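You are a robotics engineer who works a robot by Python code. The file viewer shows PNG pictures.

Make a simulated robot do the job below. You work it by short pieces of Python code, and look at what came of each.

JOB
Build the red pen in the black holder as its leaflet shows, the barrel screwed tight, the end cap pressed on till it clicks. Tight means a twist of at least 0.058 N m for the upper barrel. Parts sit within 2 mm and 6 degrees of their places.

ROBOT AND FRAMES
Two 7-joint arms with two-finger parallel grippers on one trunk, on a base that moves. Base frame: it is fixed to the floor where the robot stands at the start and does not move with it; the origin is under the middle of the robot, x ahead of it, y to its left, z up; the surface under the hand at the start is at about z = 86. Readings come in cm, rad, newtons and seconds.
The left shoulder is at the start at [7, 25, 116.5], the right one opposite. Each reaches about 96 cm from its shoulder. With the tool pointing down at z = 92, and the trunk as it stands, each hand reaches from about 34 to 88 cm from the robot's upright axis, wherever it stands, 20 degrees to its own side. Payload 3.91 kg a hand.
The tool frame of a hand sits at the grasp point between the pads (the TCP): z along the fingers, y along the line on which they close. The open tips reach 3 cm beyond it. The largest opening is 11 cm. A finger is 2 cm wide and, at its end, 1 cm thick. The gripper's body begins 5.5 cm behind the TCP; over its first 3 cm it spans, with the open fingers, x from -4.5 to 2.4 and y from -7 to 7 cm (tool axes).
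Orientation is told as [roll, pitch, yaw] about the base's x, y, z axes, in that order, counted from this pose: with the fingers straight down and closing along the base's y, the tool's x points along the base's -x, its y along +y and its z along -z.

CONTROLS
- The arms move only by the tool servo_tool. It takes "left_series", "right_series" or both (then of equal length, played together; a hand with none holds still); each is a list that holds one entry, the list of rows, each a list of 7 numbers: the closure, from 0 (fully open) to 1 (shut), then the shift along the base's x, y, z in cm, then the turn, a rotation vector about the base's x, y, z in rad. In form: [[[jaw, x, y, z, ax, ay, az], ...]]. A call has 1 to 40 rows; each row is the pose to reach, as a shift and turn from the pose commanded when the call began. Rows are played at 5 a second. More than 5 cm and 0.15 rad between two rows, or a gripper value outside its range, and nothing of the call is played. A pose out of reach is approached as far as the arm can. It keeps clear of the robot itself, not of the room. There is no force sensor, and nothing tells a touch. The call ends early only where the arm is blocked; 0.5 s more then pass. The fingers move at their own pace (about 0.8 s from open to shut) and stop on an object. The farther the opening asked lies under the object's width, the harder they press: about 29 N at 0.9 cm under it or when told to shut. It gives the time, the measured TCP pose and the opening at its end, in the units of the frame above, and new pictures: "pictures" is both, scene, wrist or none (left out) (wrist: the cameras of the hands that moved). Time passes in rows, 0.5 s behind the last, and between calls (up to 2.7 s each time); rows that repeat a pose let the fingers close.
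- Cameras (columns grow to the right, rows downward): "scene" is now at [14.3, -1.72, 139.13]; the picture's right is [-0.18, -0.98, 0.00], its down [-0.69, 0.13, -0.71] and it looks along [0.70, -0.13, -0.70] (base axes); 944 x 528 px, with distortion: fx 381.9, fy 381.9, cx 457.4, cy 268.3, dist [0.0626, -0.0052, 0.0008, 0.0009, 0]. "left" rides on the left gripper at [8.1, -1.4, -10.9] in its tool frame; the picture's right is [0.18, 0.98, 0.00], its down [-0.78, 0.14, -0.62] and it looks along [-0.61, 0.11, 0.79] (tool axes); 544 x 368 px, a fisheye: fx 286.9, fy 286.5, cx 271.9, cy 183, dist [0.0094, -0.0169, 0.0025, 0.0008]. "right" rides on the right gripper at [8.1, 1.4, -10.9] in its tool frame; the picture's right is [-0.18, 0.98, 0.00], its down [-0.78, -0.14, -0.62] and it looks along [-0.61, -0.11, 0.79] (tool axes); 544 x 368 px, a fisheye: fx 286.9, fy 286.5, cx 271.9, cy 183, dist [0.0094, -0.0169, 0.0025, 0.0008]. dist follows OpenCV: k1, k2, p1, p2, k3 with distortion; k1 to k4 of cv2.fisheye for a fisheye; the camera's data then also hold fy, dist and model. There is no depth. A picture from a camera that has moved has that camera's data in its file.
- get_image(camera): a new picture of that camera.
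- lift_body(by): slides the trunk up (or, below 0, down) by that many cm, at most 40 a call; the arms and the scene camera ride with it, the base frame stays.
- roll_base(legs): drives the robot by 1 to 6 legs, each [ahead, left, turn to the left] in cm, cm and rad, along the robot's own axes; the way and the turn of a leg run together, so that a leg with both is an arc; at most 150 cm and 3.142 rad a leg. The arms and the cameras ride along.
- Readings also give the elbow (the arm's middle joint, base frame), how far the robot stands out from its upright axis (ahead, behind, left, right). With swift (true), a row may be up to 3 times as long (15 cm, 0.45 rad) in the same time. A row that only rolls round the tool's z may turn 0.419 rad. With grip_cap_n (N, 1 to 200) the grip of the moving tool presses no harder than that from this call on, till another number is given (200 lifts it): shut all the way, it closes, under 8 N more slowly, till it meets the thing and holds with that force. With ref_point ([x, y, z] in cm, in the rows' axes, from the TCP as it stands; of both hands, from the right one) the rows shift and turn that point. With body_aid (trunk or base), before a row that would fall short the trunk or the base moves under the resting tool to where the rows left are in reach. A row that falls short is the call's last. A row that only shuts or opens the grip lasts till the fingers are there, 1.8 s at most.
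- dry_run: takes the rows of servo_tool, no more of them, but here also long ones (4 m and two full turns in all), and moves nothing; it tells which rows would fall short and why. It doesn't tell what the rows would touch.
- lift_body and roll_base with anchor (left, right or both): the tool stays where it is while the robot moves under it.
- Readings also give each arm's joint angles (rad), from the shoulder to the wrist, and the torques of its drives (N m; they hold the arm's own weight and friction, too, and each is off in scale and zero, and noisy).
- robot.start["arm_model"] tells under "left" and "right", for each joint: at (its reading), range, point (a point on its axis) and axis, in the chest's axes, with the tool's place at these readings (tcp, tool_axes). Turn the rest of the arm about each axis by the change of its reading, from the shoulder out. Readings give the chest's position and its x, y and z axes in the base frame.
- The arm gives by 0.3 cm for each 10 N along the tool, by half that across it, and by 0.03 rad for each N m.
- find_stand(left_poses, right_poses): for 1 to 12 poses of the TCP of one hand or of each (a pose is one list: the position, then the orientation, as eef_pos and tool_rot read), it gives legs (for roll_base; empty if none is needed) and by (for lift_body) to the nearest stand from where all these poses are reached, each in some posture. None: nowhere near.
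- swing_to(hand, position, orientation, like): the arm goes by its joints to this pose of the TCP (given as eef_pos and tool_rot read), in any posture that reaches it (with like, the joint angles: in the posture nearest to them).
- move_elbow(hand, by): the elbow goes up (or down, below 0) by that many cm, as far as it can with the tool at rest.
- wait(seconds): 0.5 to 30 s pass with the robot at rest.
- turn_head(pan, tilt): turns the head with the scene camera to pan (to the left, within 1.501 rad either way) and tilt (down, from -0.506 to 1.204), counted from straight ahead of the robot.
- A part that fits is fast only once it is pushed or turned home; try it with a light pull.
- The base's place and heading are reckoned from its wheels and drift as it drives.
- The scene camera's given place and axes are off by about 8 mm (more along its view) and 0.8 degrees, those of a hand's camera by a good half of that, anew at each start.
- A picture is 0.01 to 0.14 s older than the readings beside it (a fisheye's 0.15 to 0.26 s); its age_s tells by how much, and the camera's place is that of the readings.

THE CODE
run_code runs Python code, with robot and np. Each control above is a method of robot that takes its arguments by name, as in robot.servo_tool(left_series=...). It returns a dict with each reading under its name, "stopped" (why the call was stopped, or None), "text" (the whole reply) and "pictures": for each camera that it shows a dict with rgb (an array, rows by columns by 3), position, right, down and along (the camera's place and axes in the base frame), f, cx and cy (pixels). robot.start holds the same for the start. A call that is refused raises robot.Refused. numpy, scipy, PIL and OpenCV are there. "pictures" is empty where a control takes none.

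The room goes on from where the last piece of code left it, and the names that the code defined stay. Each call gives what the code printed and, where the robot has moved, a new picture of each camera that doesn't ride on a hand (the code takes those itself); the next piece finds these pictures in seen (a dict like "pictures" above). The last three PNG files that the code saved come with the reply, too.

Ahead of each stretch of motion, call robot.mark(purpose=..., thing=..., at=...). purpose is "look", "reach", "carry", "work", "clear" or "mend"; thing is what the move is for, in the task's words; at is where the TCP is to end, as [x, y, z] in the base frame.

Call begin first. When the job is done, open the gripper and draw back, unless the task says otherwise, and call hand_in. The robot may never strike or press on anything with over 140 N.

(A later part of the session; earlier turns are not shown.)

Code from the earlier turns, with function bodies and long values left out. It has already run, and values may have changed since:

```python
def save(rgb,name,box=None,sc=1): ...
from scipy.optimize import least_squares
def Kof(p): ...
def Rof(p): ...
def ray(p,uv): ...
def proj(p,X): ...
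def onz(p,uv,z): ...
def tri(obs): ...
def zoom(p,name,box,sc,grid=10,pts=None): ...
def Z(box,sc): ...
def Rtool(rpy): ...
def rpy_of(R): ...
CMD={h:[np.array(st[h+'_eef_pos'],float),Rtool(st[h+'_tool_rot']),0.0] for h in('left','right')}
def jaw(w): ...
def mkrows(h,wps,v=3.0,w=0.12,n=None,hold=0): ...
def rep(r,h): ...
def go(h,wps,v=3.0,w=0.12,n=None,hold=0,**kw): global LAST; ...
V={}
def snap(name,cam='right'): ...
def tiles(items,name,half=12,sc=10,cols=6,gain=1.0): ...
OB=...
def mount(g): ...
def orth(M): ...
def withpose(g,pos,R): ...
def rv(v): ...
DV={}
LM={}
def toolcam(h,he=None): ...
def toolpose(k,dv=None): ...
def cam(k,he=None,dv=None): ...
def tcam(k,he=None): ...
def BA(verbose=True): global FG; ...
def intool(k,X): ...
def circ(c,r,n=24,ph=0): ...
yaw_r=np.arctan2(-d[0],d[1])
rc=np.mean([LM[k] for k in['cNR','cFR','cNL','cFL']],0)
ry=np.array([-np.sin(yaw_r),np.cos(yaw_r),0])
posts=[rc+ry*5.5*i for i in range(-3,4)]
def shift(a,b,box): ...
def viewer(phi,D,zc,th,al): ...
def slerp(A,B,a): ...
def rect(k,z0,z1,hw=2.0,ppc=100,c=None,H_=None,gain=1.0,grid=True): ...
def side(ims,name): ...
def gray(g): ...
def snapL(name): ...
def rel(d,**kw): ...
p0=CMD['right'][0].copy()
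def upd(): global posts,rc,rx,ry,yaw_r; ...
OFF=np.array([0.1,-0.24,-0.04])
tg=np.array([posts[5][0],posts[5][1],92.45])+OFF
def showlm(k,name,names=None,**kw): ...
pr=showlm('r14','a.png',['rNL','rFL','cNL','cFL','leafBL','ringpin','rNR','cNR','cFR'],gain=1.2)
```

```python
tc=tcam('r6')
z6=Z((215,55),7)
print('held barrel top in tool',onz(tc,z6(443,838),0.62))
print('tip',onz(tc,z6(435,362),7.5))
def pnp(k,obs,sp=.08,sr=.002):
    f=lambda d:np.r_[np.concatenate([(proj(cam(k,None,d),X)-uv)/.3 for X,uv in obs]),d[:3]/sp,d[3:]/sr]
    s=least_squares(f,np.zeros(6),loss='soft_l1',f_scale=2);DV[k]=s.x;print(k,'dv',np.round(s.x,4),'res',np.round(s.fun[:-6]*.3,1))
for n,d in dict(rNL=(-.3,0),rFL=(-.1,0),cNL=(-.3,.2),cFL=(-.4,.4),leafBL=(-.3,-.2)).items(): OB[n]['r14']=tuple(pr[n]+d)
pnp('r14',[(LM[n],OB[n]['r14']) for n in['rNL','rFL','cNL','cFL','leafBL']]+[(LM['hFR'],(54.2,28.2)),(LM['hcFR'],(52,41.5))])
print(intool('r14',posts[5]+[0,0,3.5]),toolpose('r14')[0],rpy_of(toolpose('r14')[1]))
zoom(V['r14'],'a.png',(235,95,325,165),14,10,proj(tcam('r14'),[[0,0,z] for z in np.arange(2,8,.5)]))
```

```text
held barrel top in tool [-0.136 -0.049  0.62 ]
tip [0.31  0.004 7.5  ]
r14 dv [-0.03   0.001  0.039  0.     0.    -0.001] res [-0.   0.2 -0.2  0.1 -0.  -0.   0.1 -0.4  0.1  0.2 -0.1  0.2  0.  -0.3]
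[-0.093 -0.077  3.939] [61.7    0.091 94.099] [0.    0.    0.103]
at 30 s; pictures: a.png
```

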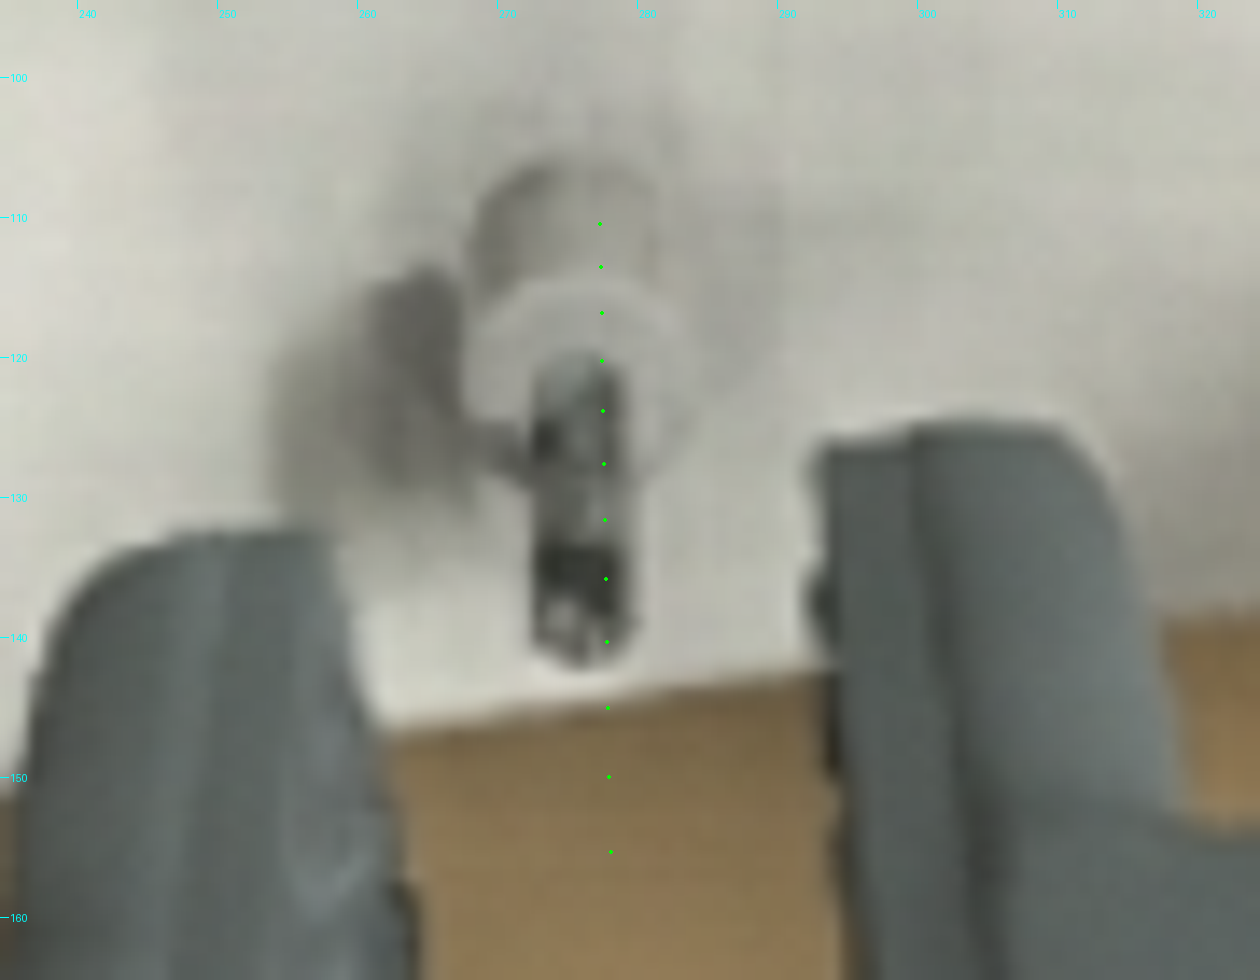

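```python
p0=CMD['right'][0]+[.08,-.07,-1.68]
r=go('right',[(p0,None,jaw(1.1))],v=.8,hold=1)
snap('r15')
r=go('right',[(p0,None,1.0)],n=1,hold=2,grip_cap_n=7)
snap('r16')
side([zoom(V[k],None,(245,105,310,180),9,10,proj(tcam('r14'),[[0,-.04,z] for z in np.arange(2,8,.5)])) for k in('r15','r16')],'a.png')
```

```text
right pos [61.9, -0.11, 92.21] rot [-0.002, 0.004, 0.102] w 1.13 | cmd [61.98 -0.29 92.33] [0.    0.    0.105] stopped None t 31.7
   q [1.442, 0.269, -1.51, 1.459, -1.698, 1.585, -2.059] tau [26.71, -1.07, 8.98, 1.9, 0.01, 0.06, 0.04] elbow [46.0, -33.96, 111.68] chest [0.45, 0.03, 116.31]
right pos [61.87, -0.06, 92.24] rot [-0.001, 0.004, 0.104] w 0.4 | cmd [61.98 -0.29 92.33] [0.    0.    0.105] stopped None t 33.0
   q [1.443, 0.269, -1.508, 1.459, -1.698, 1.585, -2.059] tau [27.21, 0.6, 8.79, 1.89, -0.12, 0.23, 0.02] elbow [46.0, -33.96, 111.68] chest [0.43, 0.05, 116.31]
at 33 s; pictures: scene, a.png
```

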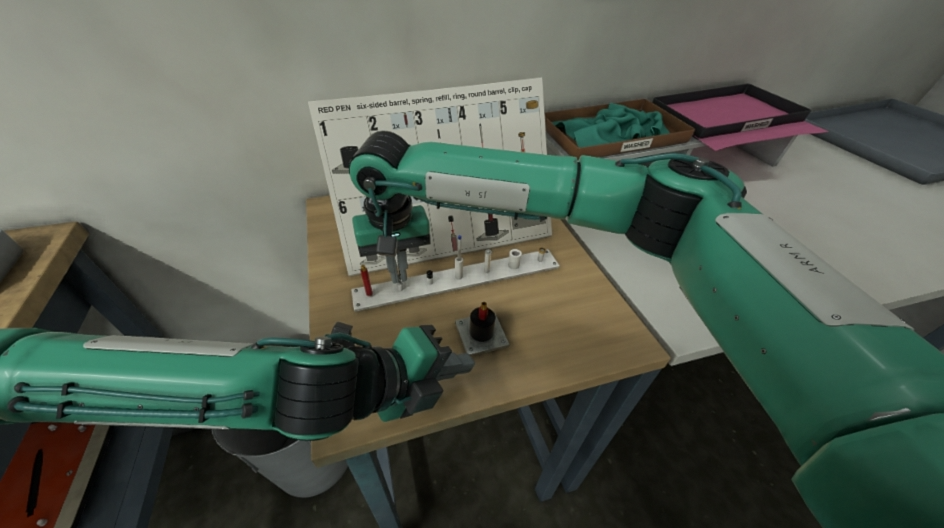

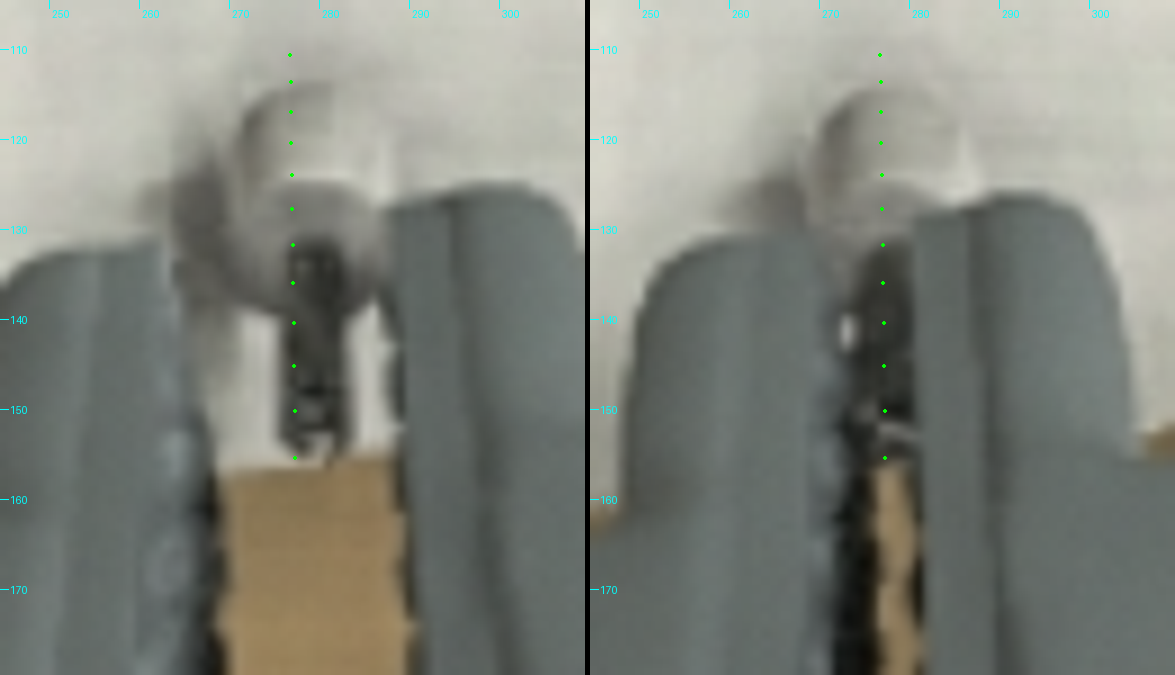

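```python
robot.mark(purpose='carry',thing='spring',at=[50.1,-12.3,97.2])
p0=CMD['right'][0].copy()
r=go('right',[(p0+[0,.06,2.8],None,None)],v=.9)
snap('r17')
zoom(V['r17'],'a.png',(245,95,310,170),10,10)
assert r['right_gripper_width']>.3
r=go('right',[([60,-2,99.6],None,None),([52,-10.5,101],None,None),([50.18,-12.52,100.6],None,None),([50.18,-12.52,99.0],None,None)],v=3,hold=2)
snapL('l7');snap('r18')
side([rect('l7',91,98,1.6,150,gain=1.3)[0],rect('r18',90,97,1.6,150,gain=1.3)[0]],'b.png')
```

```text
right pos [62.02, -0.05, 95.3] rot [-0.002, 0.002, 0.104] w 0.4 | cmd [61.98 -0.23 95.13] [0.    0.    0.105] stopped None t 34.5
   q [1.48, 0.267, -1.487, 1.464, -1.669, 1.621, -2.056] tau [26.73, -0.98, 9.26, 1.14, 0.06, 0.11, -0.02] elbow [45.87, -33.76, 112.7] chest [0.44, 0.03, 116.31]
right pos [50.14, -12.18, 99.09] rot [-0.002, 0.002, 0.104] w 0.4 | cmd [ 50.18 -12.52  99.  ] [0.    0.    0.105] stopped None t 37.9
   q [1.497, 0.653, -1.438, 2.012, -1.588, 1.677, -1.89] tau [22.11, -0.3, 8.51, 0.87, -0.06, 0.09, 0.08] elbow [39.84, -47.62, 114.35] chest [0.36, -0.03, 116.62]
l7 left shift [ 0.009 -0.015  0.083 -0.    -0.    -0.   ] 4
at 38 s; pictures: scene, a.png, b.png
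```

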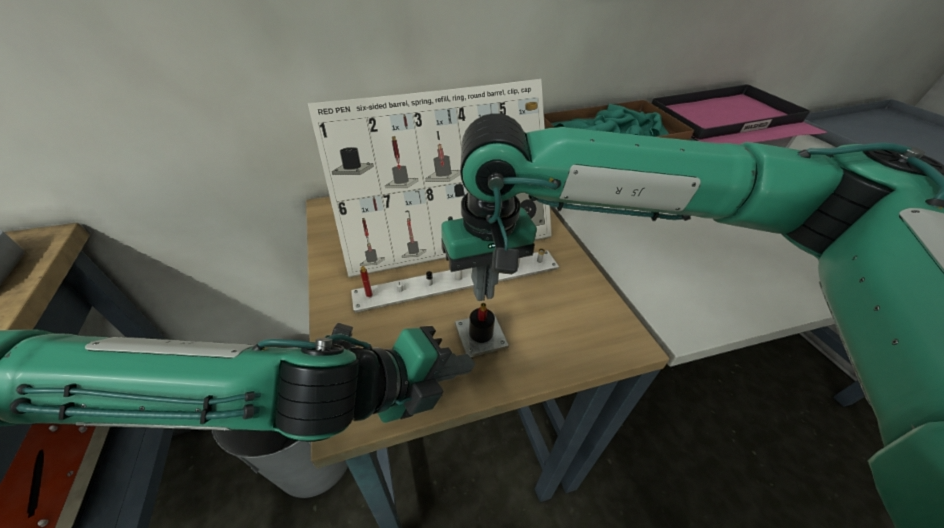

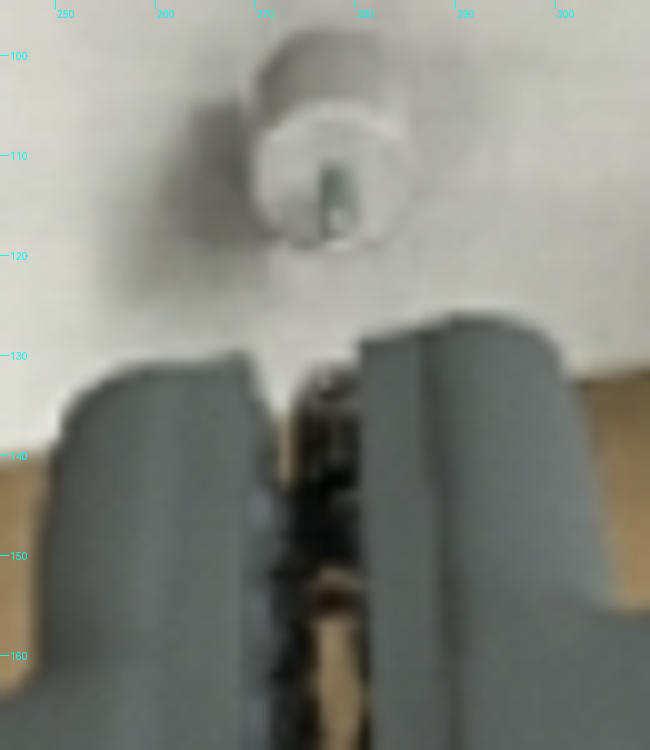

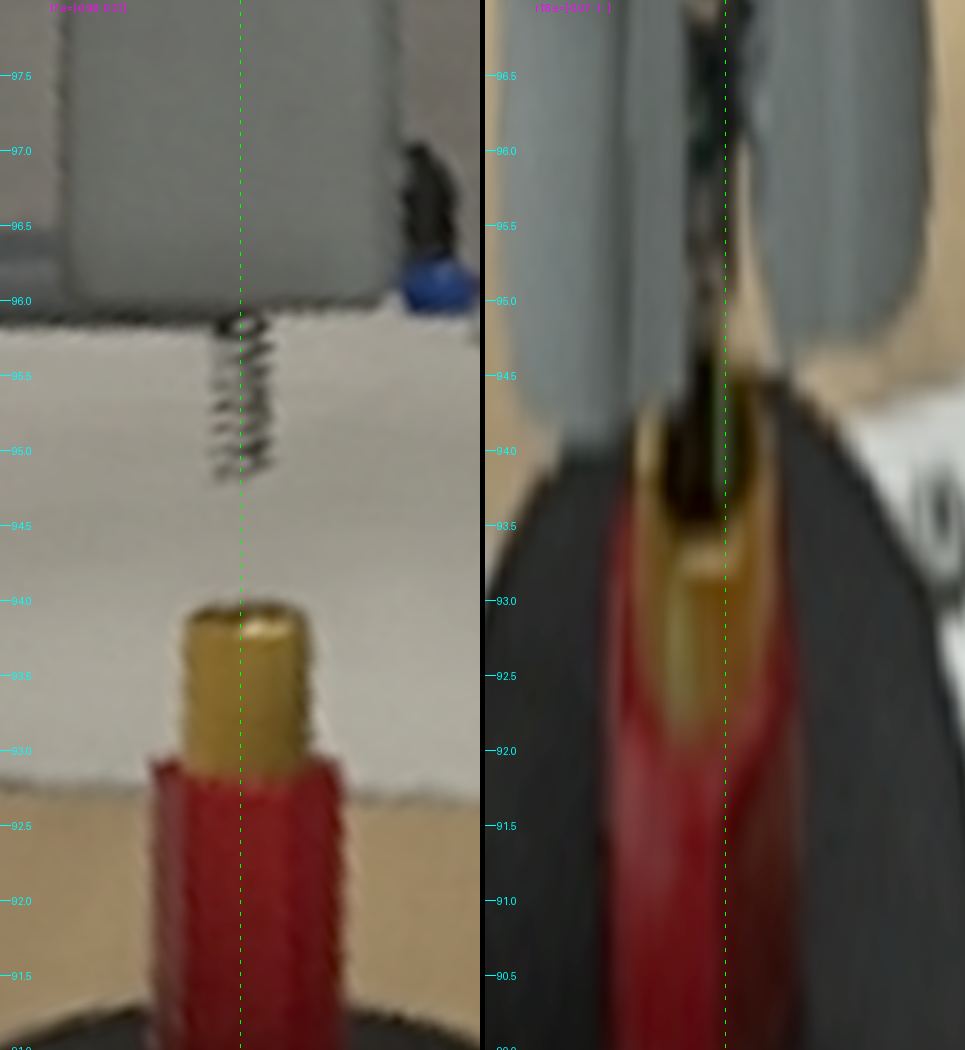

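```python
r=rel([-.02,0,-.78],v=.5,hold=1)
snapL('l8');snap('r19')
side([rect('l8',91.5,96.5,1.6,150,gain=1.3)[0],rect('r19',91.5,96.5,1.6,150,gain=1.6)[0]],'b.png')
```

```text
right pos [50.09, -12.3, 98.22] rot [-0.002, 0.002, 0.104] w 0.4 | cmd [ 50.16 -12.52  98.22] [0.    0.    0.105] stopped None t 39.2
   q [1.485, 0.654, -1.445, 2.014, -1.604, 1.669, -1.894] tau [21.46, 0.35, 8.69, 0.71, -0.08, -0.02, -0.01] elbow [39.91, -47.97, 113.95] chest [0.36, -0.03, 116.62]
l8 left shift [ 0.008 -0.001  0.093 -0.    -0.     0.   ] 4
at 39 s; pictures: scene, b.png
```

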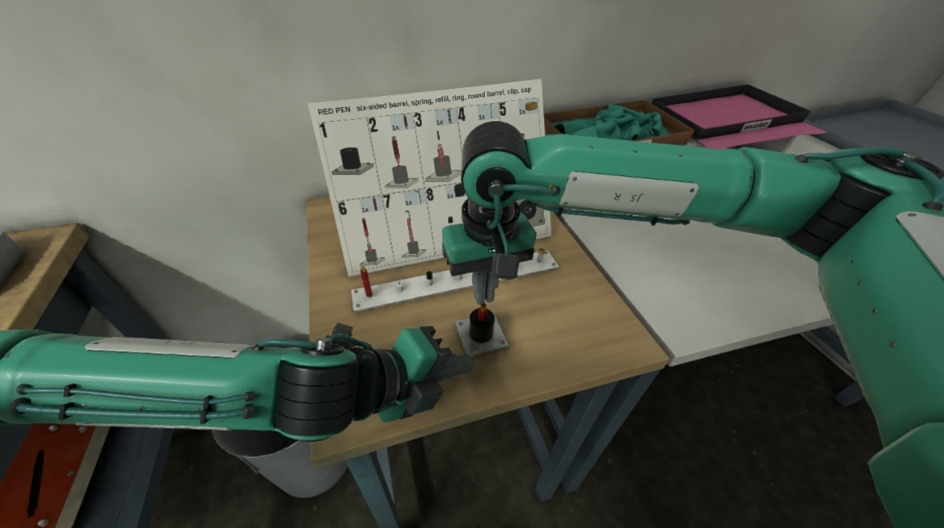

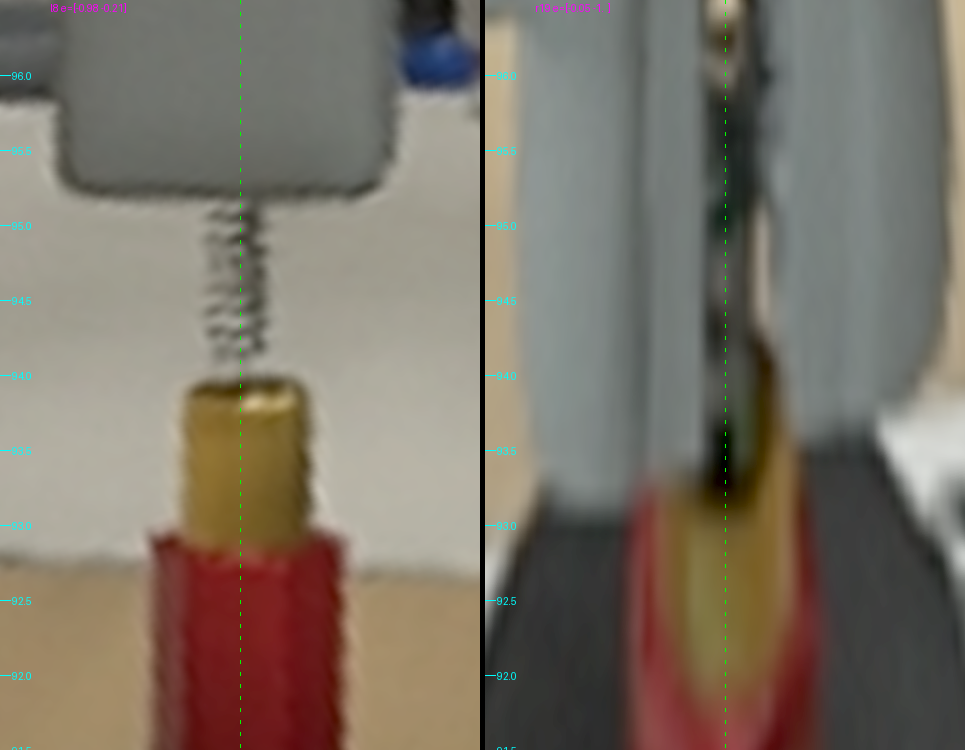

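```python
p0=CMD['right'][0].copy()
r=go('right',[(p0+[-.08,0,-.03],None,None),(p0+[-.08,0,-.9],None,None)],v=.25,hold=1)
snapL('l9');snap('r20')
side([rect('l9',91.5,96.5,1.6,150,gain=1.3)[0],rect('r20',91.5,96.5,1.6,150,gain=1.6)[0]],'b.png')
print(shift(V['r19'],V['r20'],(272,142,284,160)))
```

```text
right pos [50.13, -12.19, 97.46] rot [-0.002, 0.002, 0.104] w 0.4 | cmd [ 50.08 -12.52  97.32] [0.    0.    0.105] stopped None t 40.8
   q [1.473, 0.656, -1.454, 2.018, -1.62, 1.658, -1.892] tau [21.47, 0.73, 8.72, 0.87, -0.06, 0.02, 0.04] elbow [39.76, -47.9, 113.67] chest [0.36, -0.04, 116.62]
l9 left shift [ 0.01  -0.014  0.085 -0.    -0.     0.   ] 4
(array([-0.02 ,  0.107]), 0.9802629408518067)
at 41 s; pictures: scene, b.png
```

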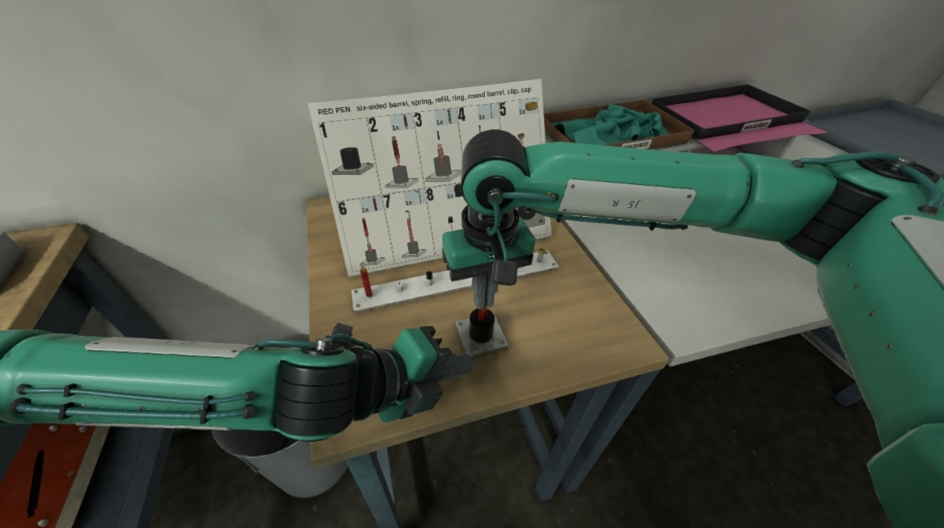

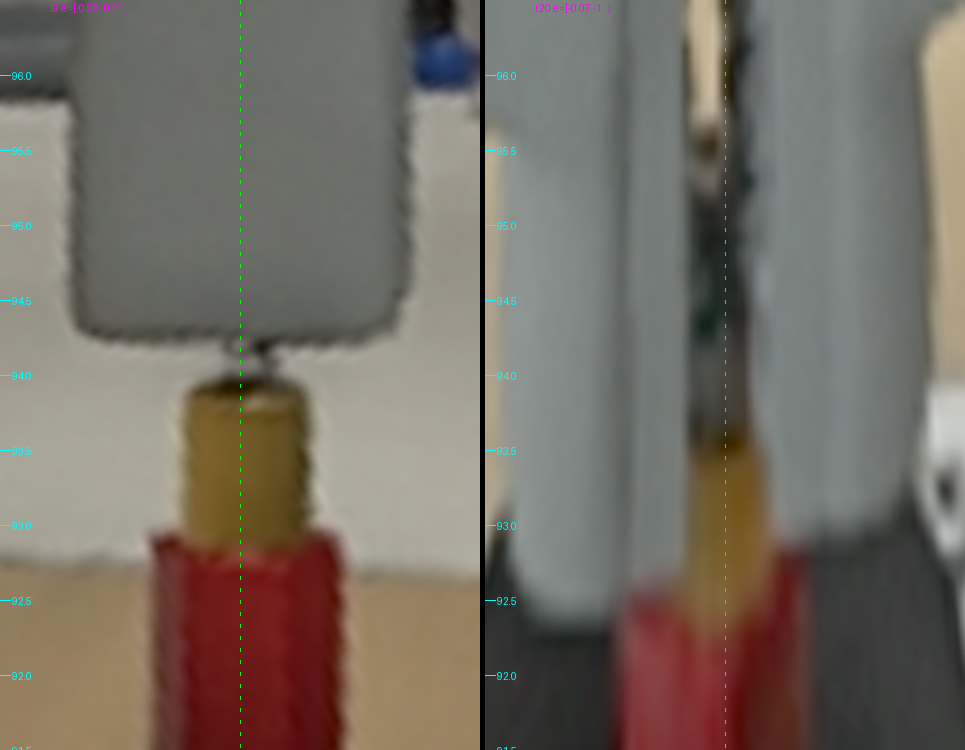

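```python
robot.mark(purpose='clear',thing='spring',at=[50.3,-12.4,100.5])
p0=CMD['right'][0].copy()
r=go('right',[(p0,None,jaw(1.6))],n=1,hold=2)
snap('r21')
r=go('right',[(p0+[0.3,0,3.6],None,None)],v=2,hold=0)
snapL('l10');snap('r22')
side([rect('r21',91.5,96.5,1.4,150,gain=1.6)[0],rect('l10',91.5,96.5,1.4,150,gain=1.3)[0],rect('r22',91.5,96.5,1.4,150,gain=1.6)[0]],'b.png')
save(V['r22']['rgb'],'r.png',None,2)
```

```text
right pos [50.14, -12.19, 97.47] rot [-0.002, 0.004, 0.104] w 1.57 | cmd [ 50.08 -12.52  97.32] [0.    0.    0.105] stopped None t 41.8
   q [1.473, 0.656, -1.454, 2.018, -1.618, 1.658, -1.892] tau [21.64, 0.19, 8.85, 1.25, -0.01, 0.01, 0.03] elbow [39.76, -47.9, 113.67] chest [0.36, -0.04, 116.62]
right pos [50.27, -12.38, 101.09] rot [-0.002, 0.004, 0.104] w 1.57 | cmd [ 50.38 -12.52 100.92] [0.    0.    0.105] stopped None t 43.0
   q [1.524, 0.649, -1.412, 2.002, -1.552, 1.707, -1.895] tau [21.89, 0.53, 8.77, 0.47, 0.05, 0.03, 0.03] elbow [40.04, -47.79, 115.22] chest [0.37, -0.03, 116.62]
l10 left shift [ 0.001 -0.002  0.091 -0.    -0.     0.   ] 4
at 43 s; pictures: scene, b.png, r.png
```

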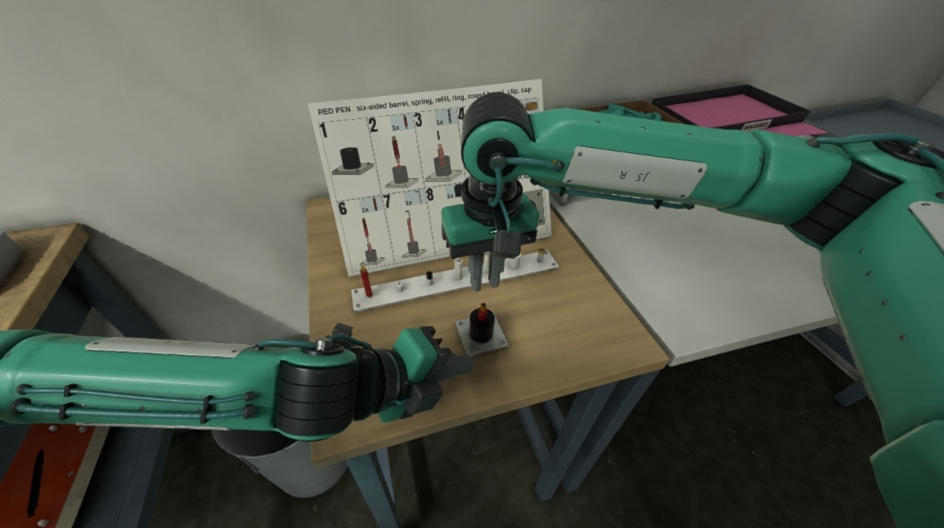

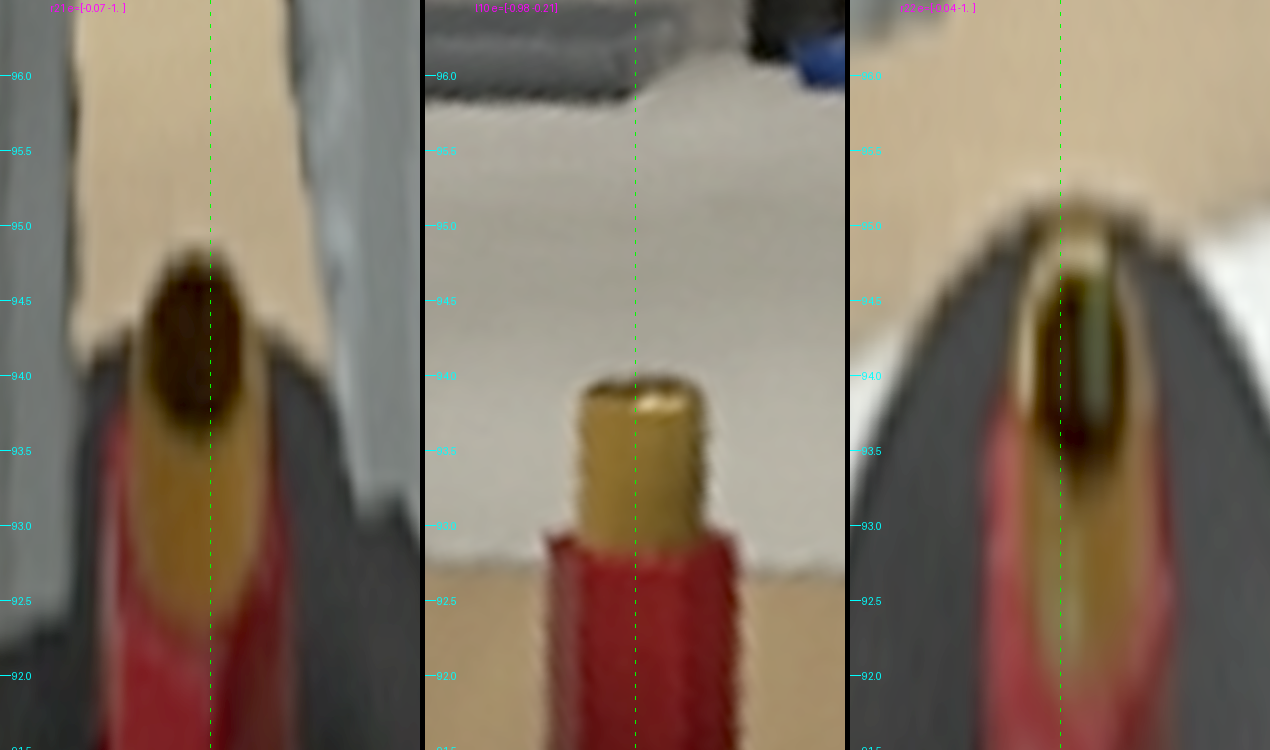

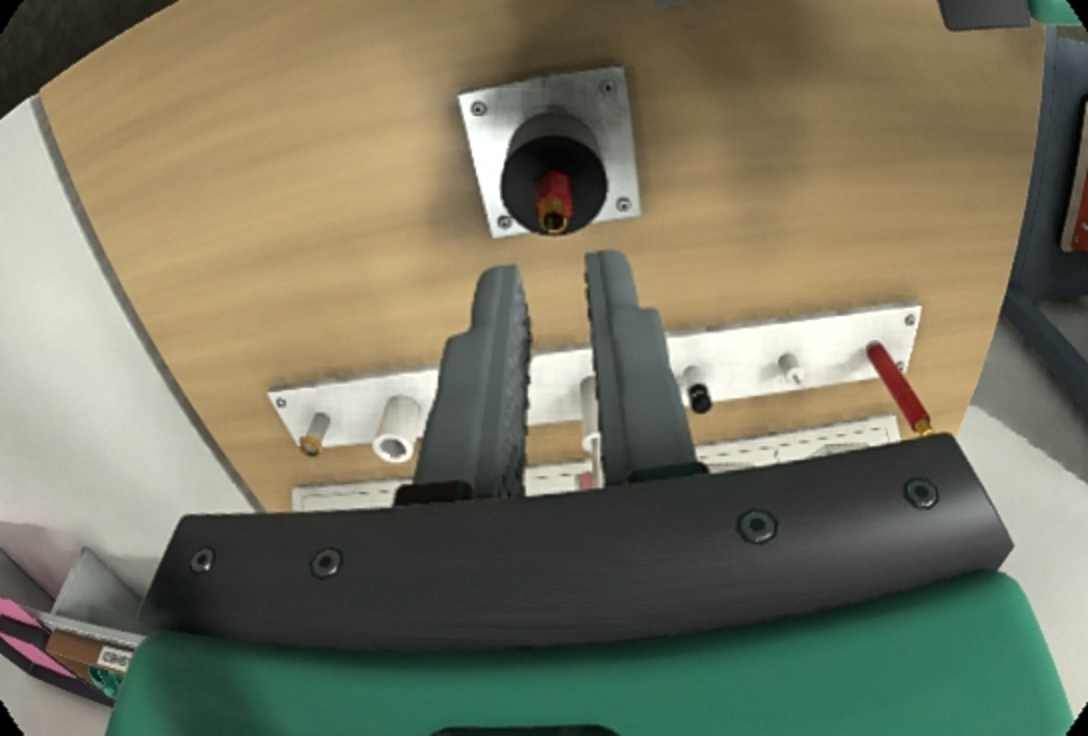

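```python
tg=np.array([63.03,-10.98,97.55])+OFF
robot.mark(purpose='reach',thing='refill',at=list(map(float,tg)))
r=go('right',[(tg+[-1.5,-.1,3.6],None,jaw(1.8)),(tg+[0,0,2.9],None,None),(tg+[0,0,1.2],None,None)],v=3,hold=2)
snap('r23')
pr=showlm('r23','a.png',['rNL','rFL','cNL','cFL','leafBL','ringpin','rNR','cNR','cFR','leafBR'],gain=1.2);print(pr)
MID=proj(tcam('r14'),[[0,-.04,z] for z in np.arange(1,13,.5)])
zoom(V['r23'],'b.png',(235,60,325,175),10,10,MID)
```

```text
right pos [63.09, -10.95, 98.83] rot [-0.004, 0.004, 0.104] w 1.8 | cmd [ 63.13 -11.22  98.71] [0.    0.    0.105] stopped None t 45.1
   q [1.506, 0.49, -1.442, 1.562, -1.63, 1.672, -2.182] tau [26.06, 0.32, 9.33, 1.48, -0.03, -0.03, 0.07] elbow [43.13, -42.26, 114.48] chest [0.39, -0.01, 116.62]
{'rNL': array([482.535,  54.266]), 'rFL': array([478.981,  88.831]), 'cNL': array([488.455,  46.094]), 'cFL': array([483.257,  95.341]), 'leafBL': array([478.562, 129.098]), 'ringpin': array([ 93.806, 138.132]), 'rNR': array([ 83.163, 115.42 ]), 'cNR': array([ 75.96 , 110.053]), 'cFR': array([ 95.897, 151.246]), 'leafBR': array([ 95.204, 183.713])}
at 45 s; pictures: scene, a.png, b.png
```

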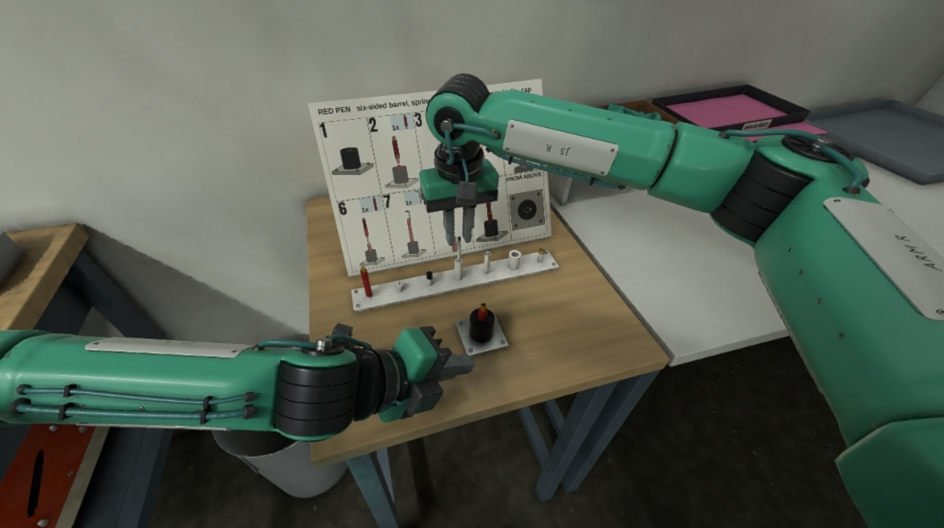

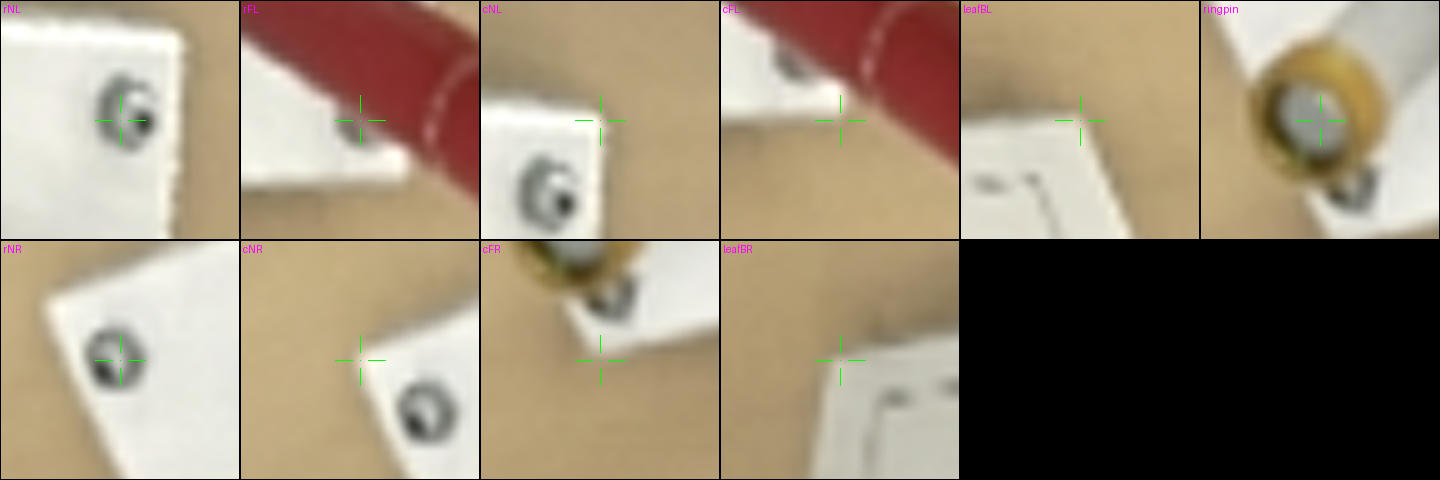

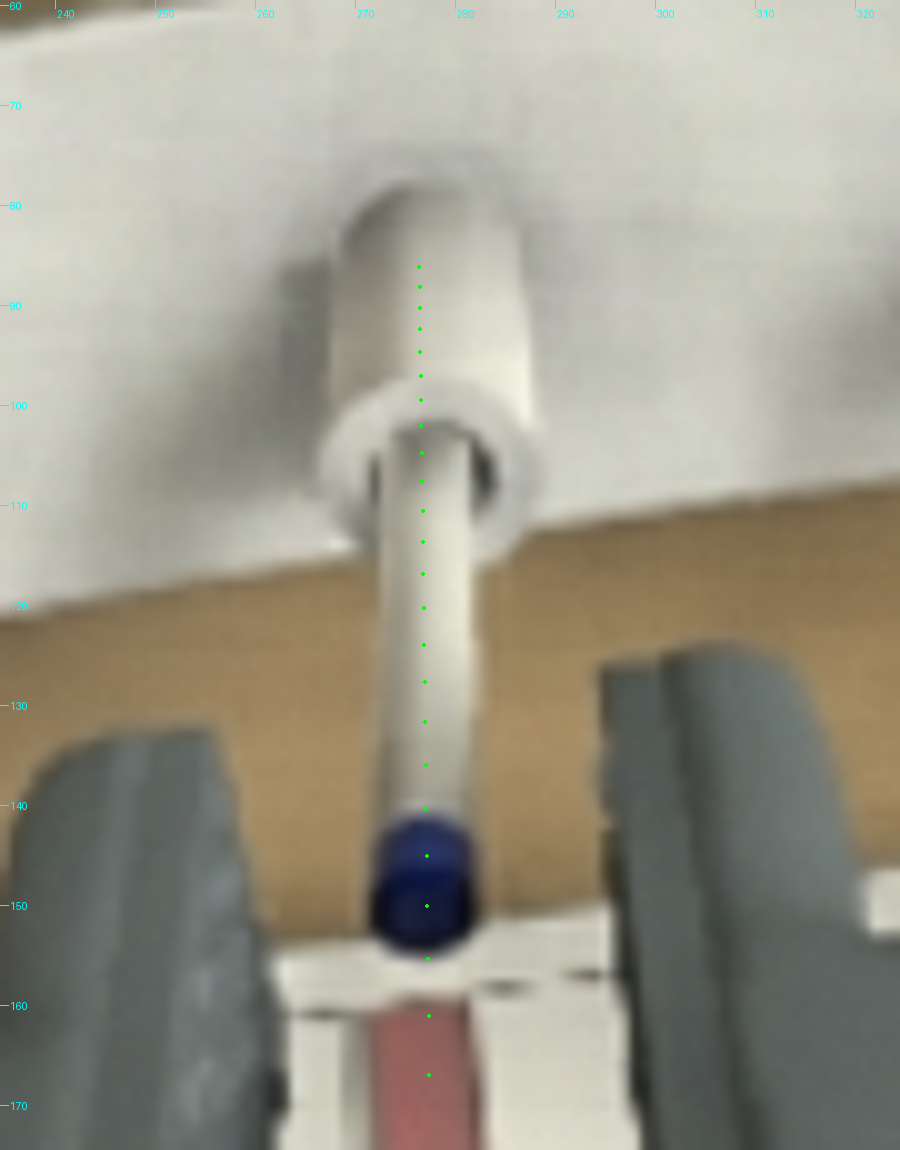

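```python
p0=CMD['right'][0]+[0,0,-1.2]
r=go('right',[(p0,None,jaw(1.2))],v=.8)
r=go('right',[(p0,None,1.0)],n=1,hold=2,grip_cap_n=10)
snap('r24')
assert .4<r['right_gripper_width']<.7
robot.mark(purpose='carry',thing='refill',at=[50.1,-12.3,98.3])
r=go('right',[(p0+[0,.03,5.6],None,None)],v=1.4)
snap('r25')
side([zoom(V[k],None,(245,60,310,175),8,10,MID) for k in('r24','r25')],'a.png')
r=go('right',[(p0+[-2,-.2,8.3],None,None),([52,-12.3,107.2],None,None),([50.1,-12.52,107.0],None,None),([50.1,-12.52,105.8],None,None)],v=3,hold=2)
snapL('l11');snap('r26')
side([rect('l11',91,104,1.6,90,gain=1.3)[0],rect('r26',91,104,1.6,90,gain=1.3)[0]],'b.png')
```

```text
right pos [63.18, -11.0, 97.52] rot [-0.004, 0.0, 0.104] w 1.26 | cmd [ 63.13 -11.22  97.51] [0.    0.    0.105] stopped None t 46.3
   q [1.491, 0.494, -1.45, 1.567, -1.648, 1.655, -2.18] tau [26.7, 0.21, 9.52, 1.55, -0.01, 0.11, 0.05] elbow [43.16, -42.31, 114.17] chest [0.4, -0.01, 116.62]
right pos [63.2, -10.99, 97.53] rot [-0.004, 0.002, 0.104] w 0.54 | cmd [ 63.13 -11.22  97.51] [0.    0.    0.105] stopped None t 47.5
   q [1.491, 0.492, -1.449, 1.566, -1.646, 1.656, -2.18] tau [26.19, -0.37, 9.4, 1.39, -0.03, 0.03, 0.02] elbow [43.16, -42.31, 114.17] chest [0.4, -0.02, 116.62]
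right pos [63.16, -11.1, 103.15] rot [-0.004, 0.002, 0.104] w 0.54 | cmd [ 63.13 -11.19 103.11] [0.    0.    0.105] stopped None t 49.4
   q [1.566, 0.487, -1.407, 1.557, -1.583, 1.733, -2.178] tau [25.5, -0.93, 9.11, 0.84, -0.1, -0.04, 0.05] elbow [43.43, -42.01, 116.65] chest [0.4, -0.02, 116.62]
right pos [50.05, -12.33, 105.95] rot [-0.004, 0.002, 0.102] w 0.54 | cmd [ 50.1  -12.52 105.8 ] [0.    0.    0.105] stopped None t 51.6
   q [1.639, 0.648, -1.421, 1.993, -1.445, 1.724, -1.887] tau [22.03, -1.05, 8.67, -0.12, 0.05, 0.11, 0.01] elbow [39.84, -47.74, 119.39] chest [0.4, -0.04, 116.73]
l11 left shift [ 0.037  0.027  0.068 -0.     0.     0.   ] 4
at 52 s; pictures: scene, a.png, b.png
```

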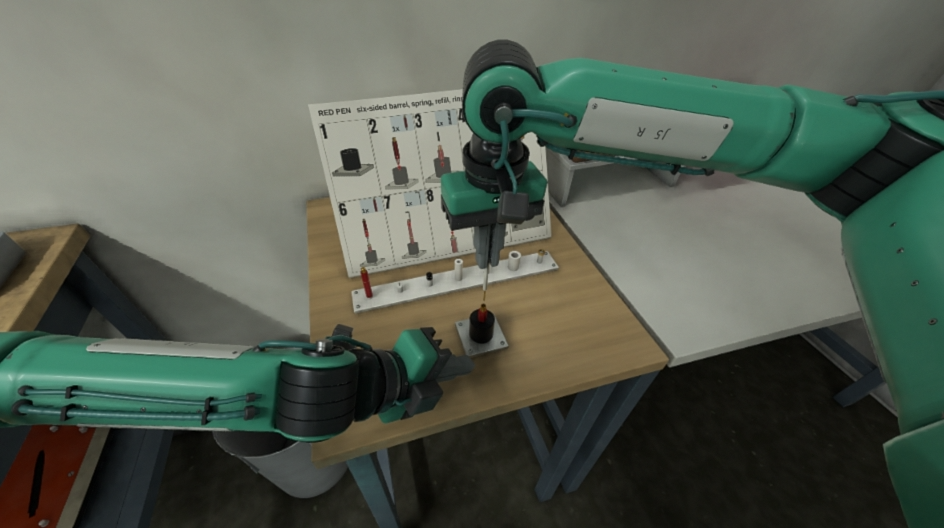

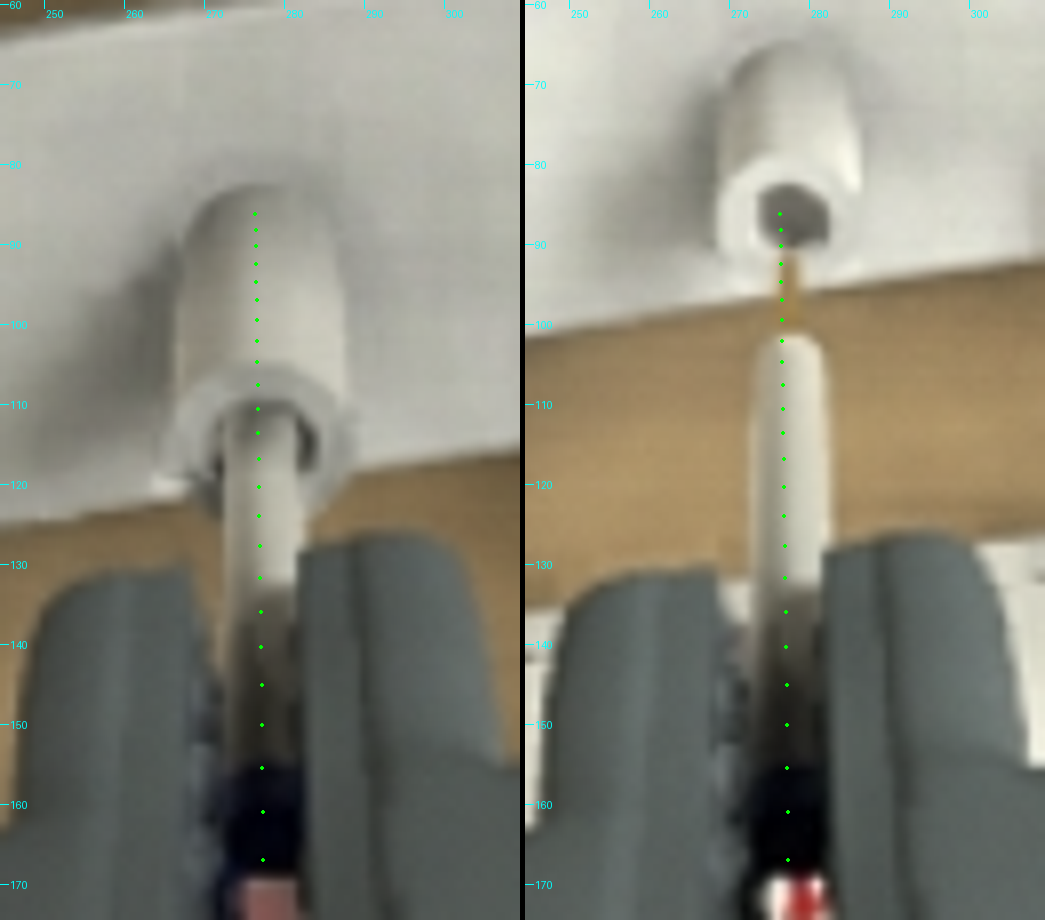

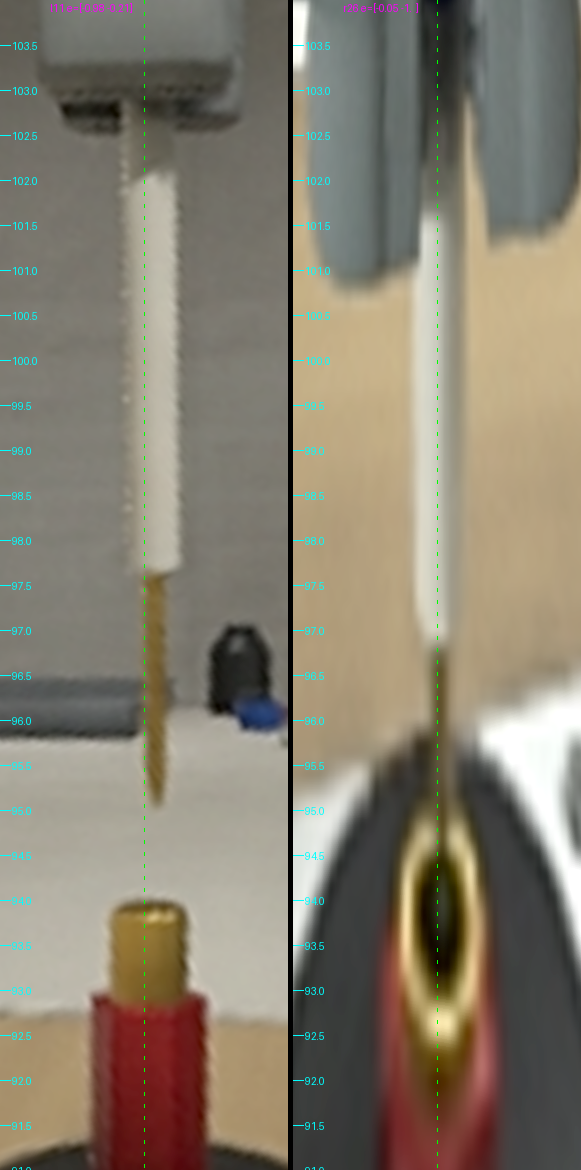

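```python
p0=CMD['right'][0].copy()
r=go('right',[(p0+[0,0,-.8],[0,-.008,.105],None),(p0+[0,0,-3.45],None,None)],v=.9,hold=1)
snapL('l12');snap('r27')
side([rect('l12',91.5,99.5,1.4,140,gain=1.3)[0],rect('r27',90.5,98.5,1.4,140,gain=1.3)[0]],'b.png')
```

```text
right pos [50.09, -12.39, 102.47] rot [-0.005, -0.006, 0.105] w 0.54 | cmd [ 50.1  -12.52 102.35] [ 0.    -0.008  0.105] stopped None t 53.1
   q [1.585, 0.653, -1.454, 2.011, -1.517, 1.682, -1.885] tau [21.36, -0.81, 8.79, -0.02, -0.11, -0.01, 0.06] elbow [40.08, -47.74, 117.52] chest [0.41, -0.06, 116.73]
l12 left shift [ 0.01   0.004  0.089 -0.    -0.     0.   ] 4
at 53 s; pictures: scene, b.png
```

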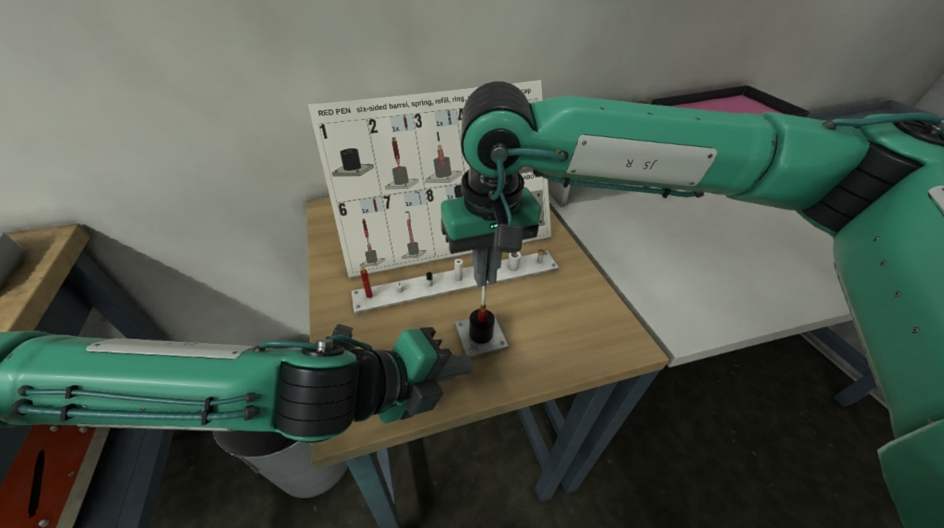

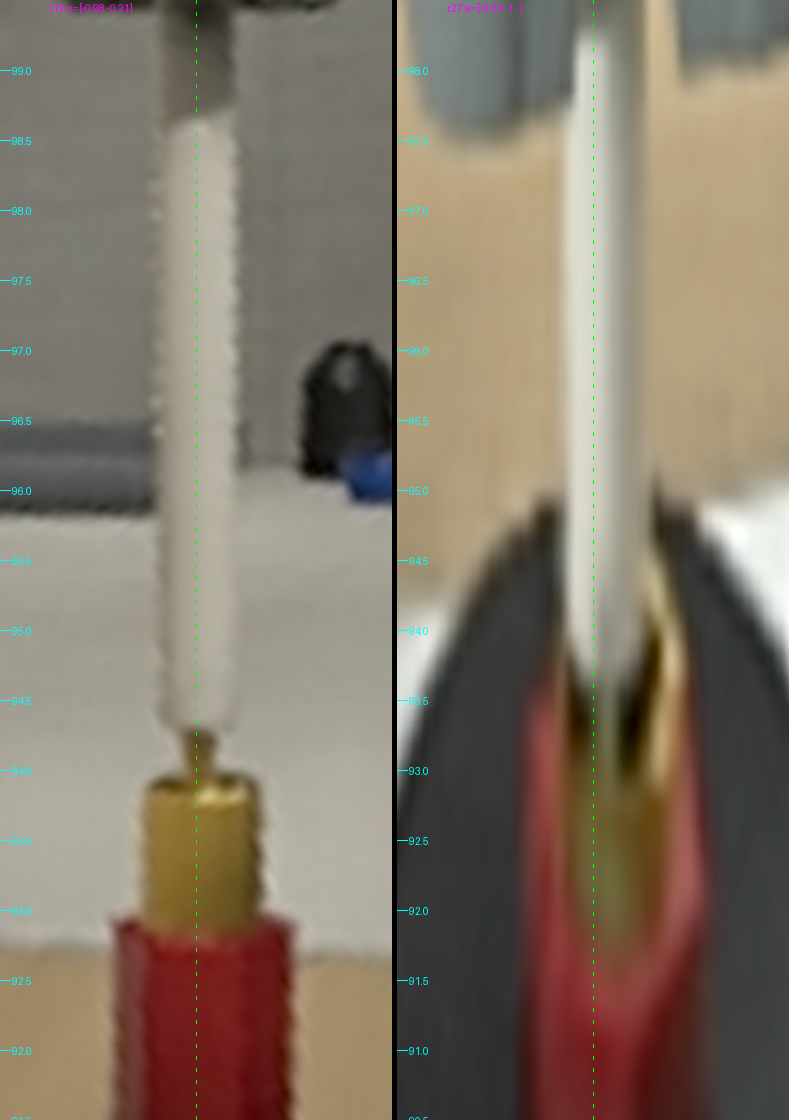

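```python
r=rel([-.02,-.055,-.2],v=.2,hold=1)
snapL('l13');snap('r28')
side([rect('l13',91.5,96.5,1.4,180,gain=1.3)[0],rect('r28',91,96,1.4,180,gain=1.3)[0]],'b.png')
```

```text
right pos [50.11, -12.32, 102.19] rot [-0.006, -0.008, 0.104] w 0.54 | cmd [ 50.08 -12.58 102.15] [ 0.    -0.008  0.105] stopped None t 53.9
   q [1.583, 0.656, -1.456, 2.016, -1.52, 1.681, -1.883] tau [21.56, 0.17, 8.6, 0.37, -0.06, 0.01, 0.03] elbow [39.76, -47.86, 117.33] chest [0.4, -0.05, 116.73]
l13 left shift [ 0.004 -0.014  0.085 -0.    -0.    -0.   ] 4
at 54 s; pictures: scene, b.png
```

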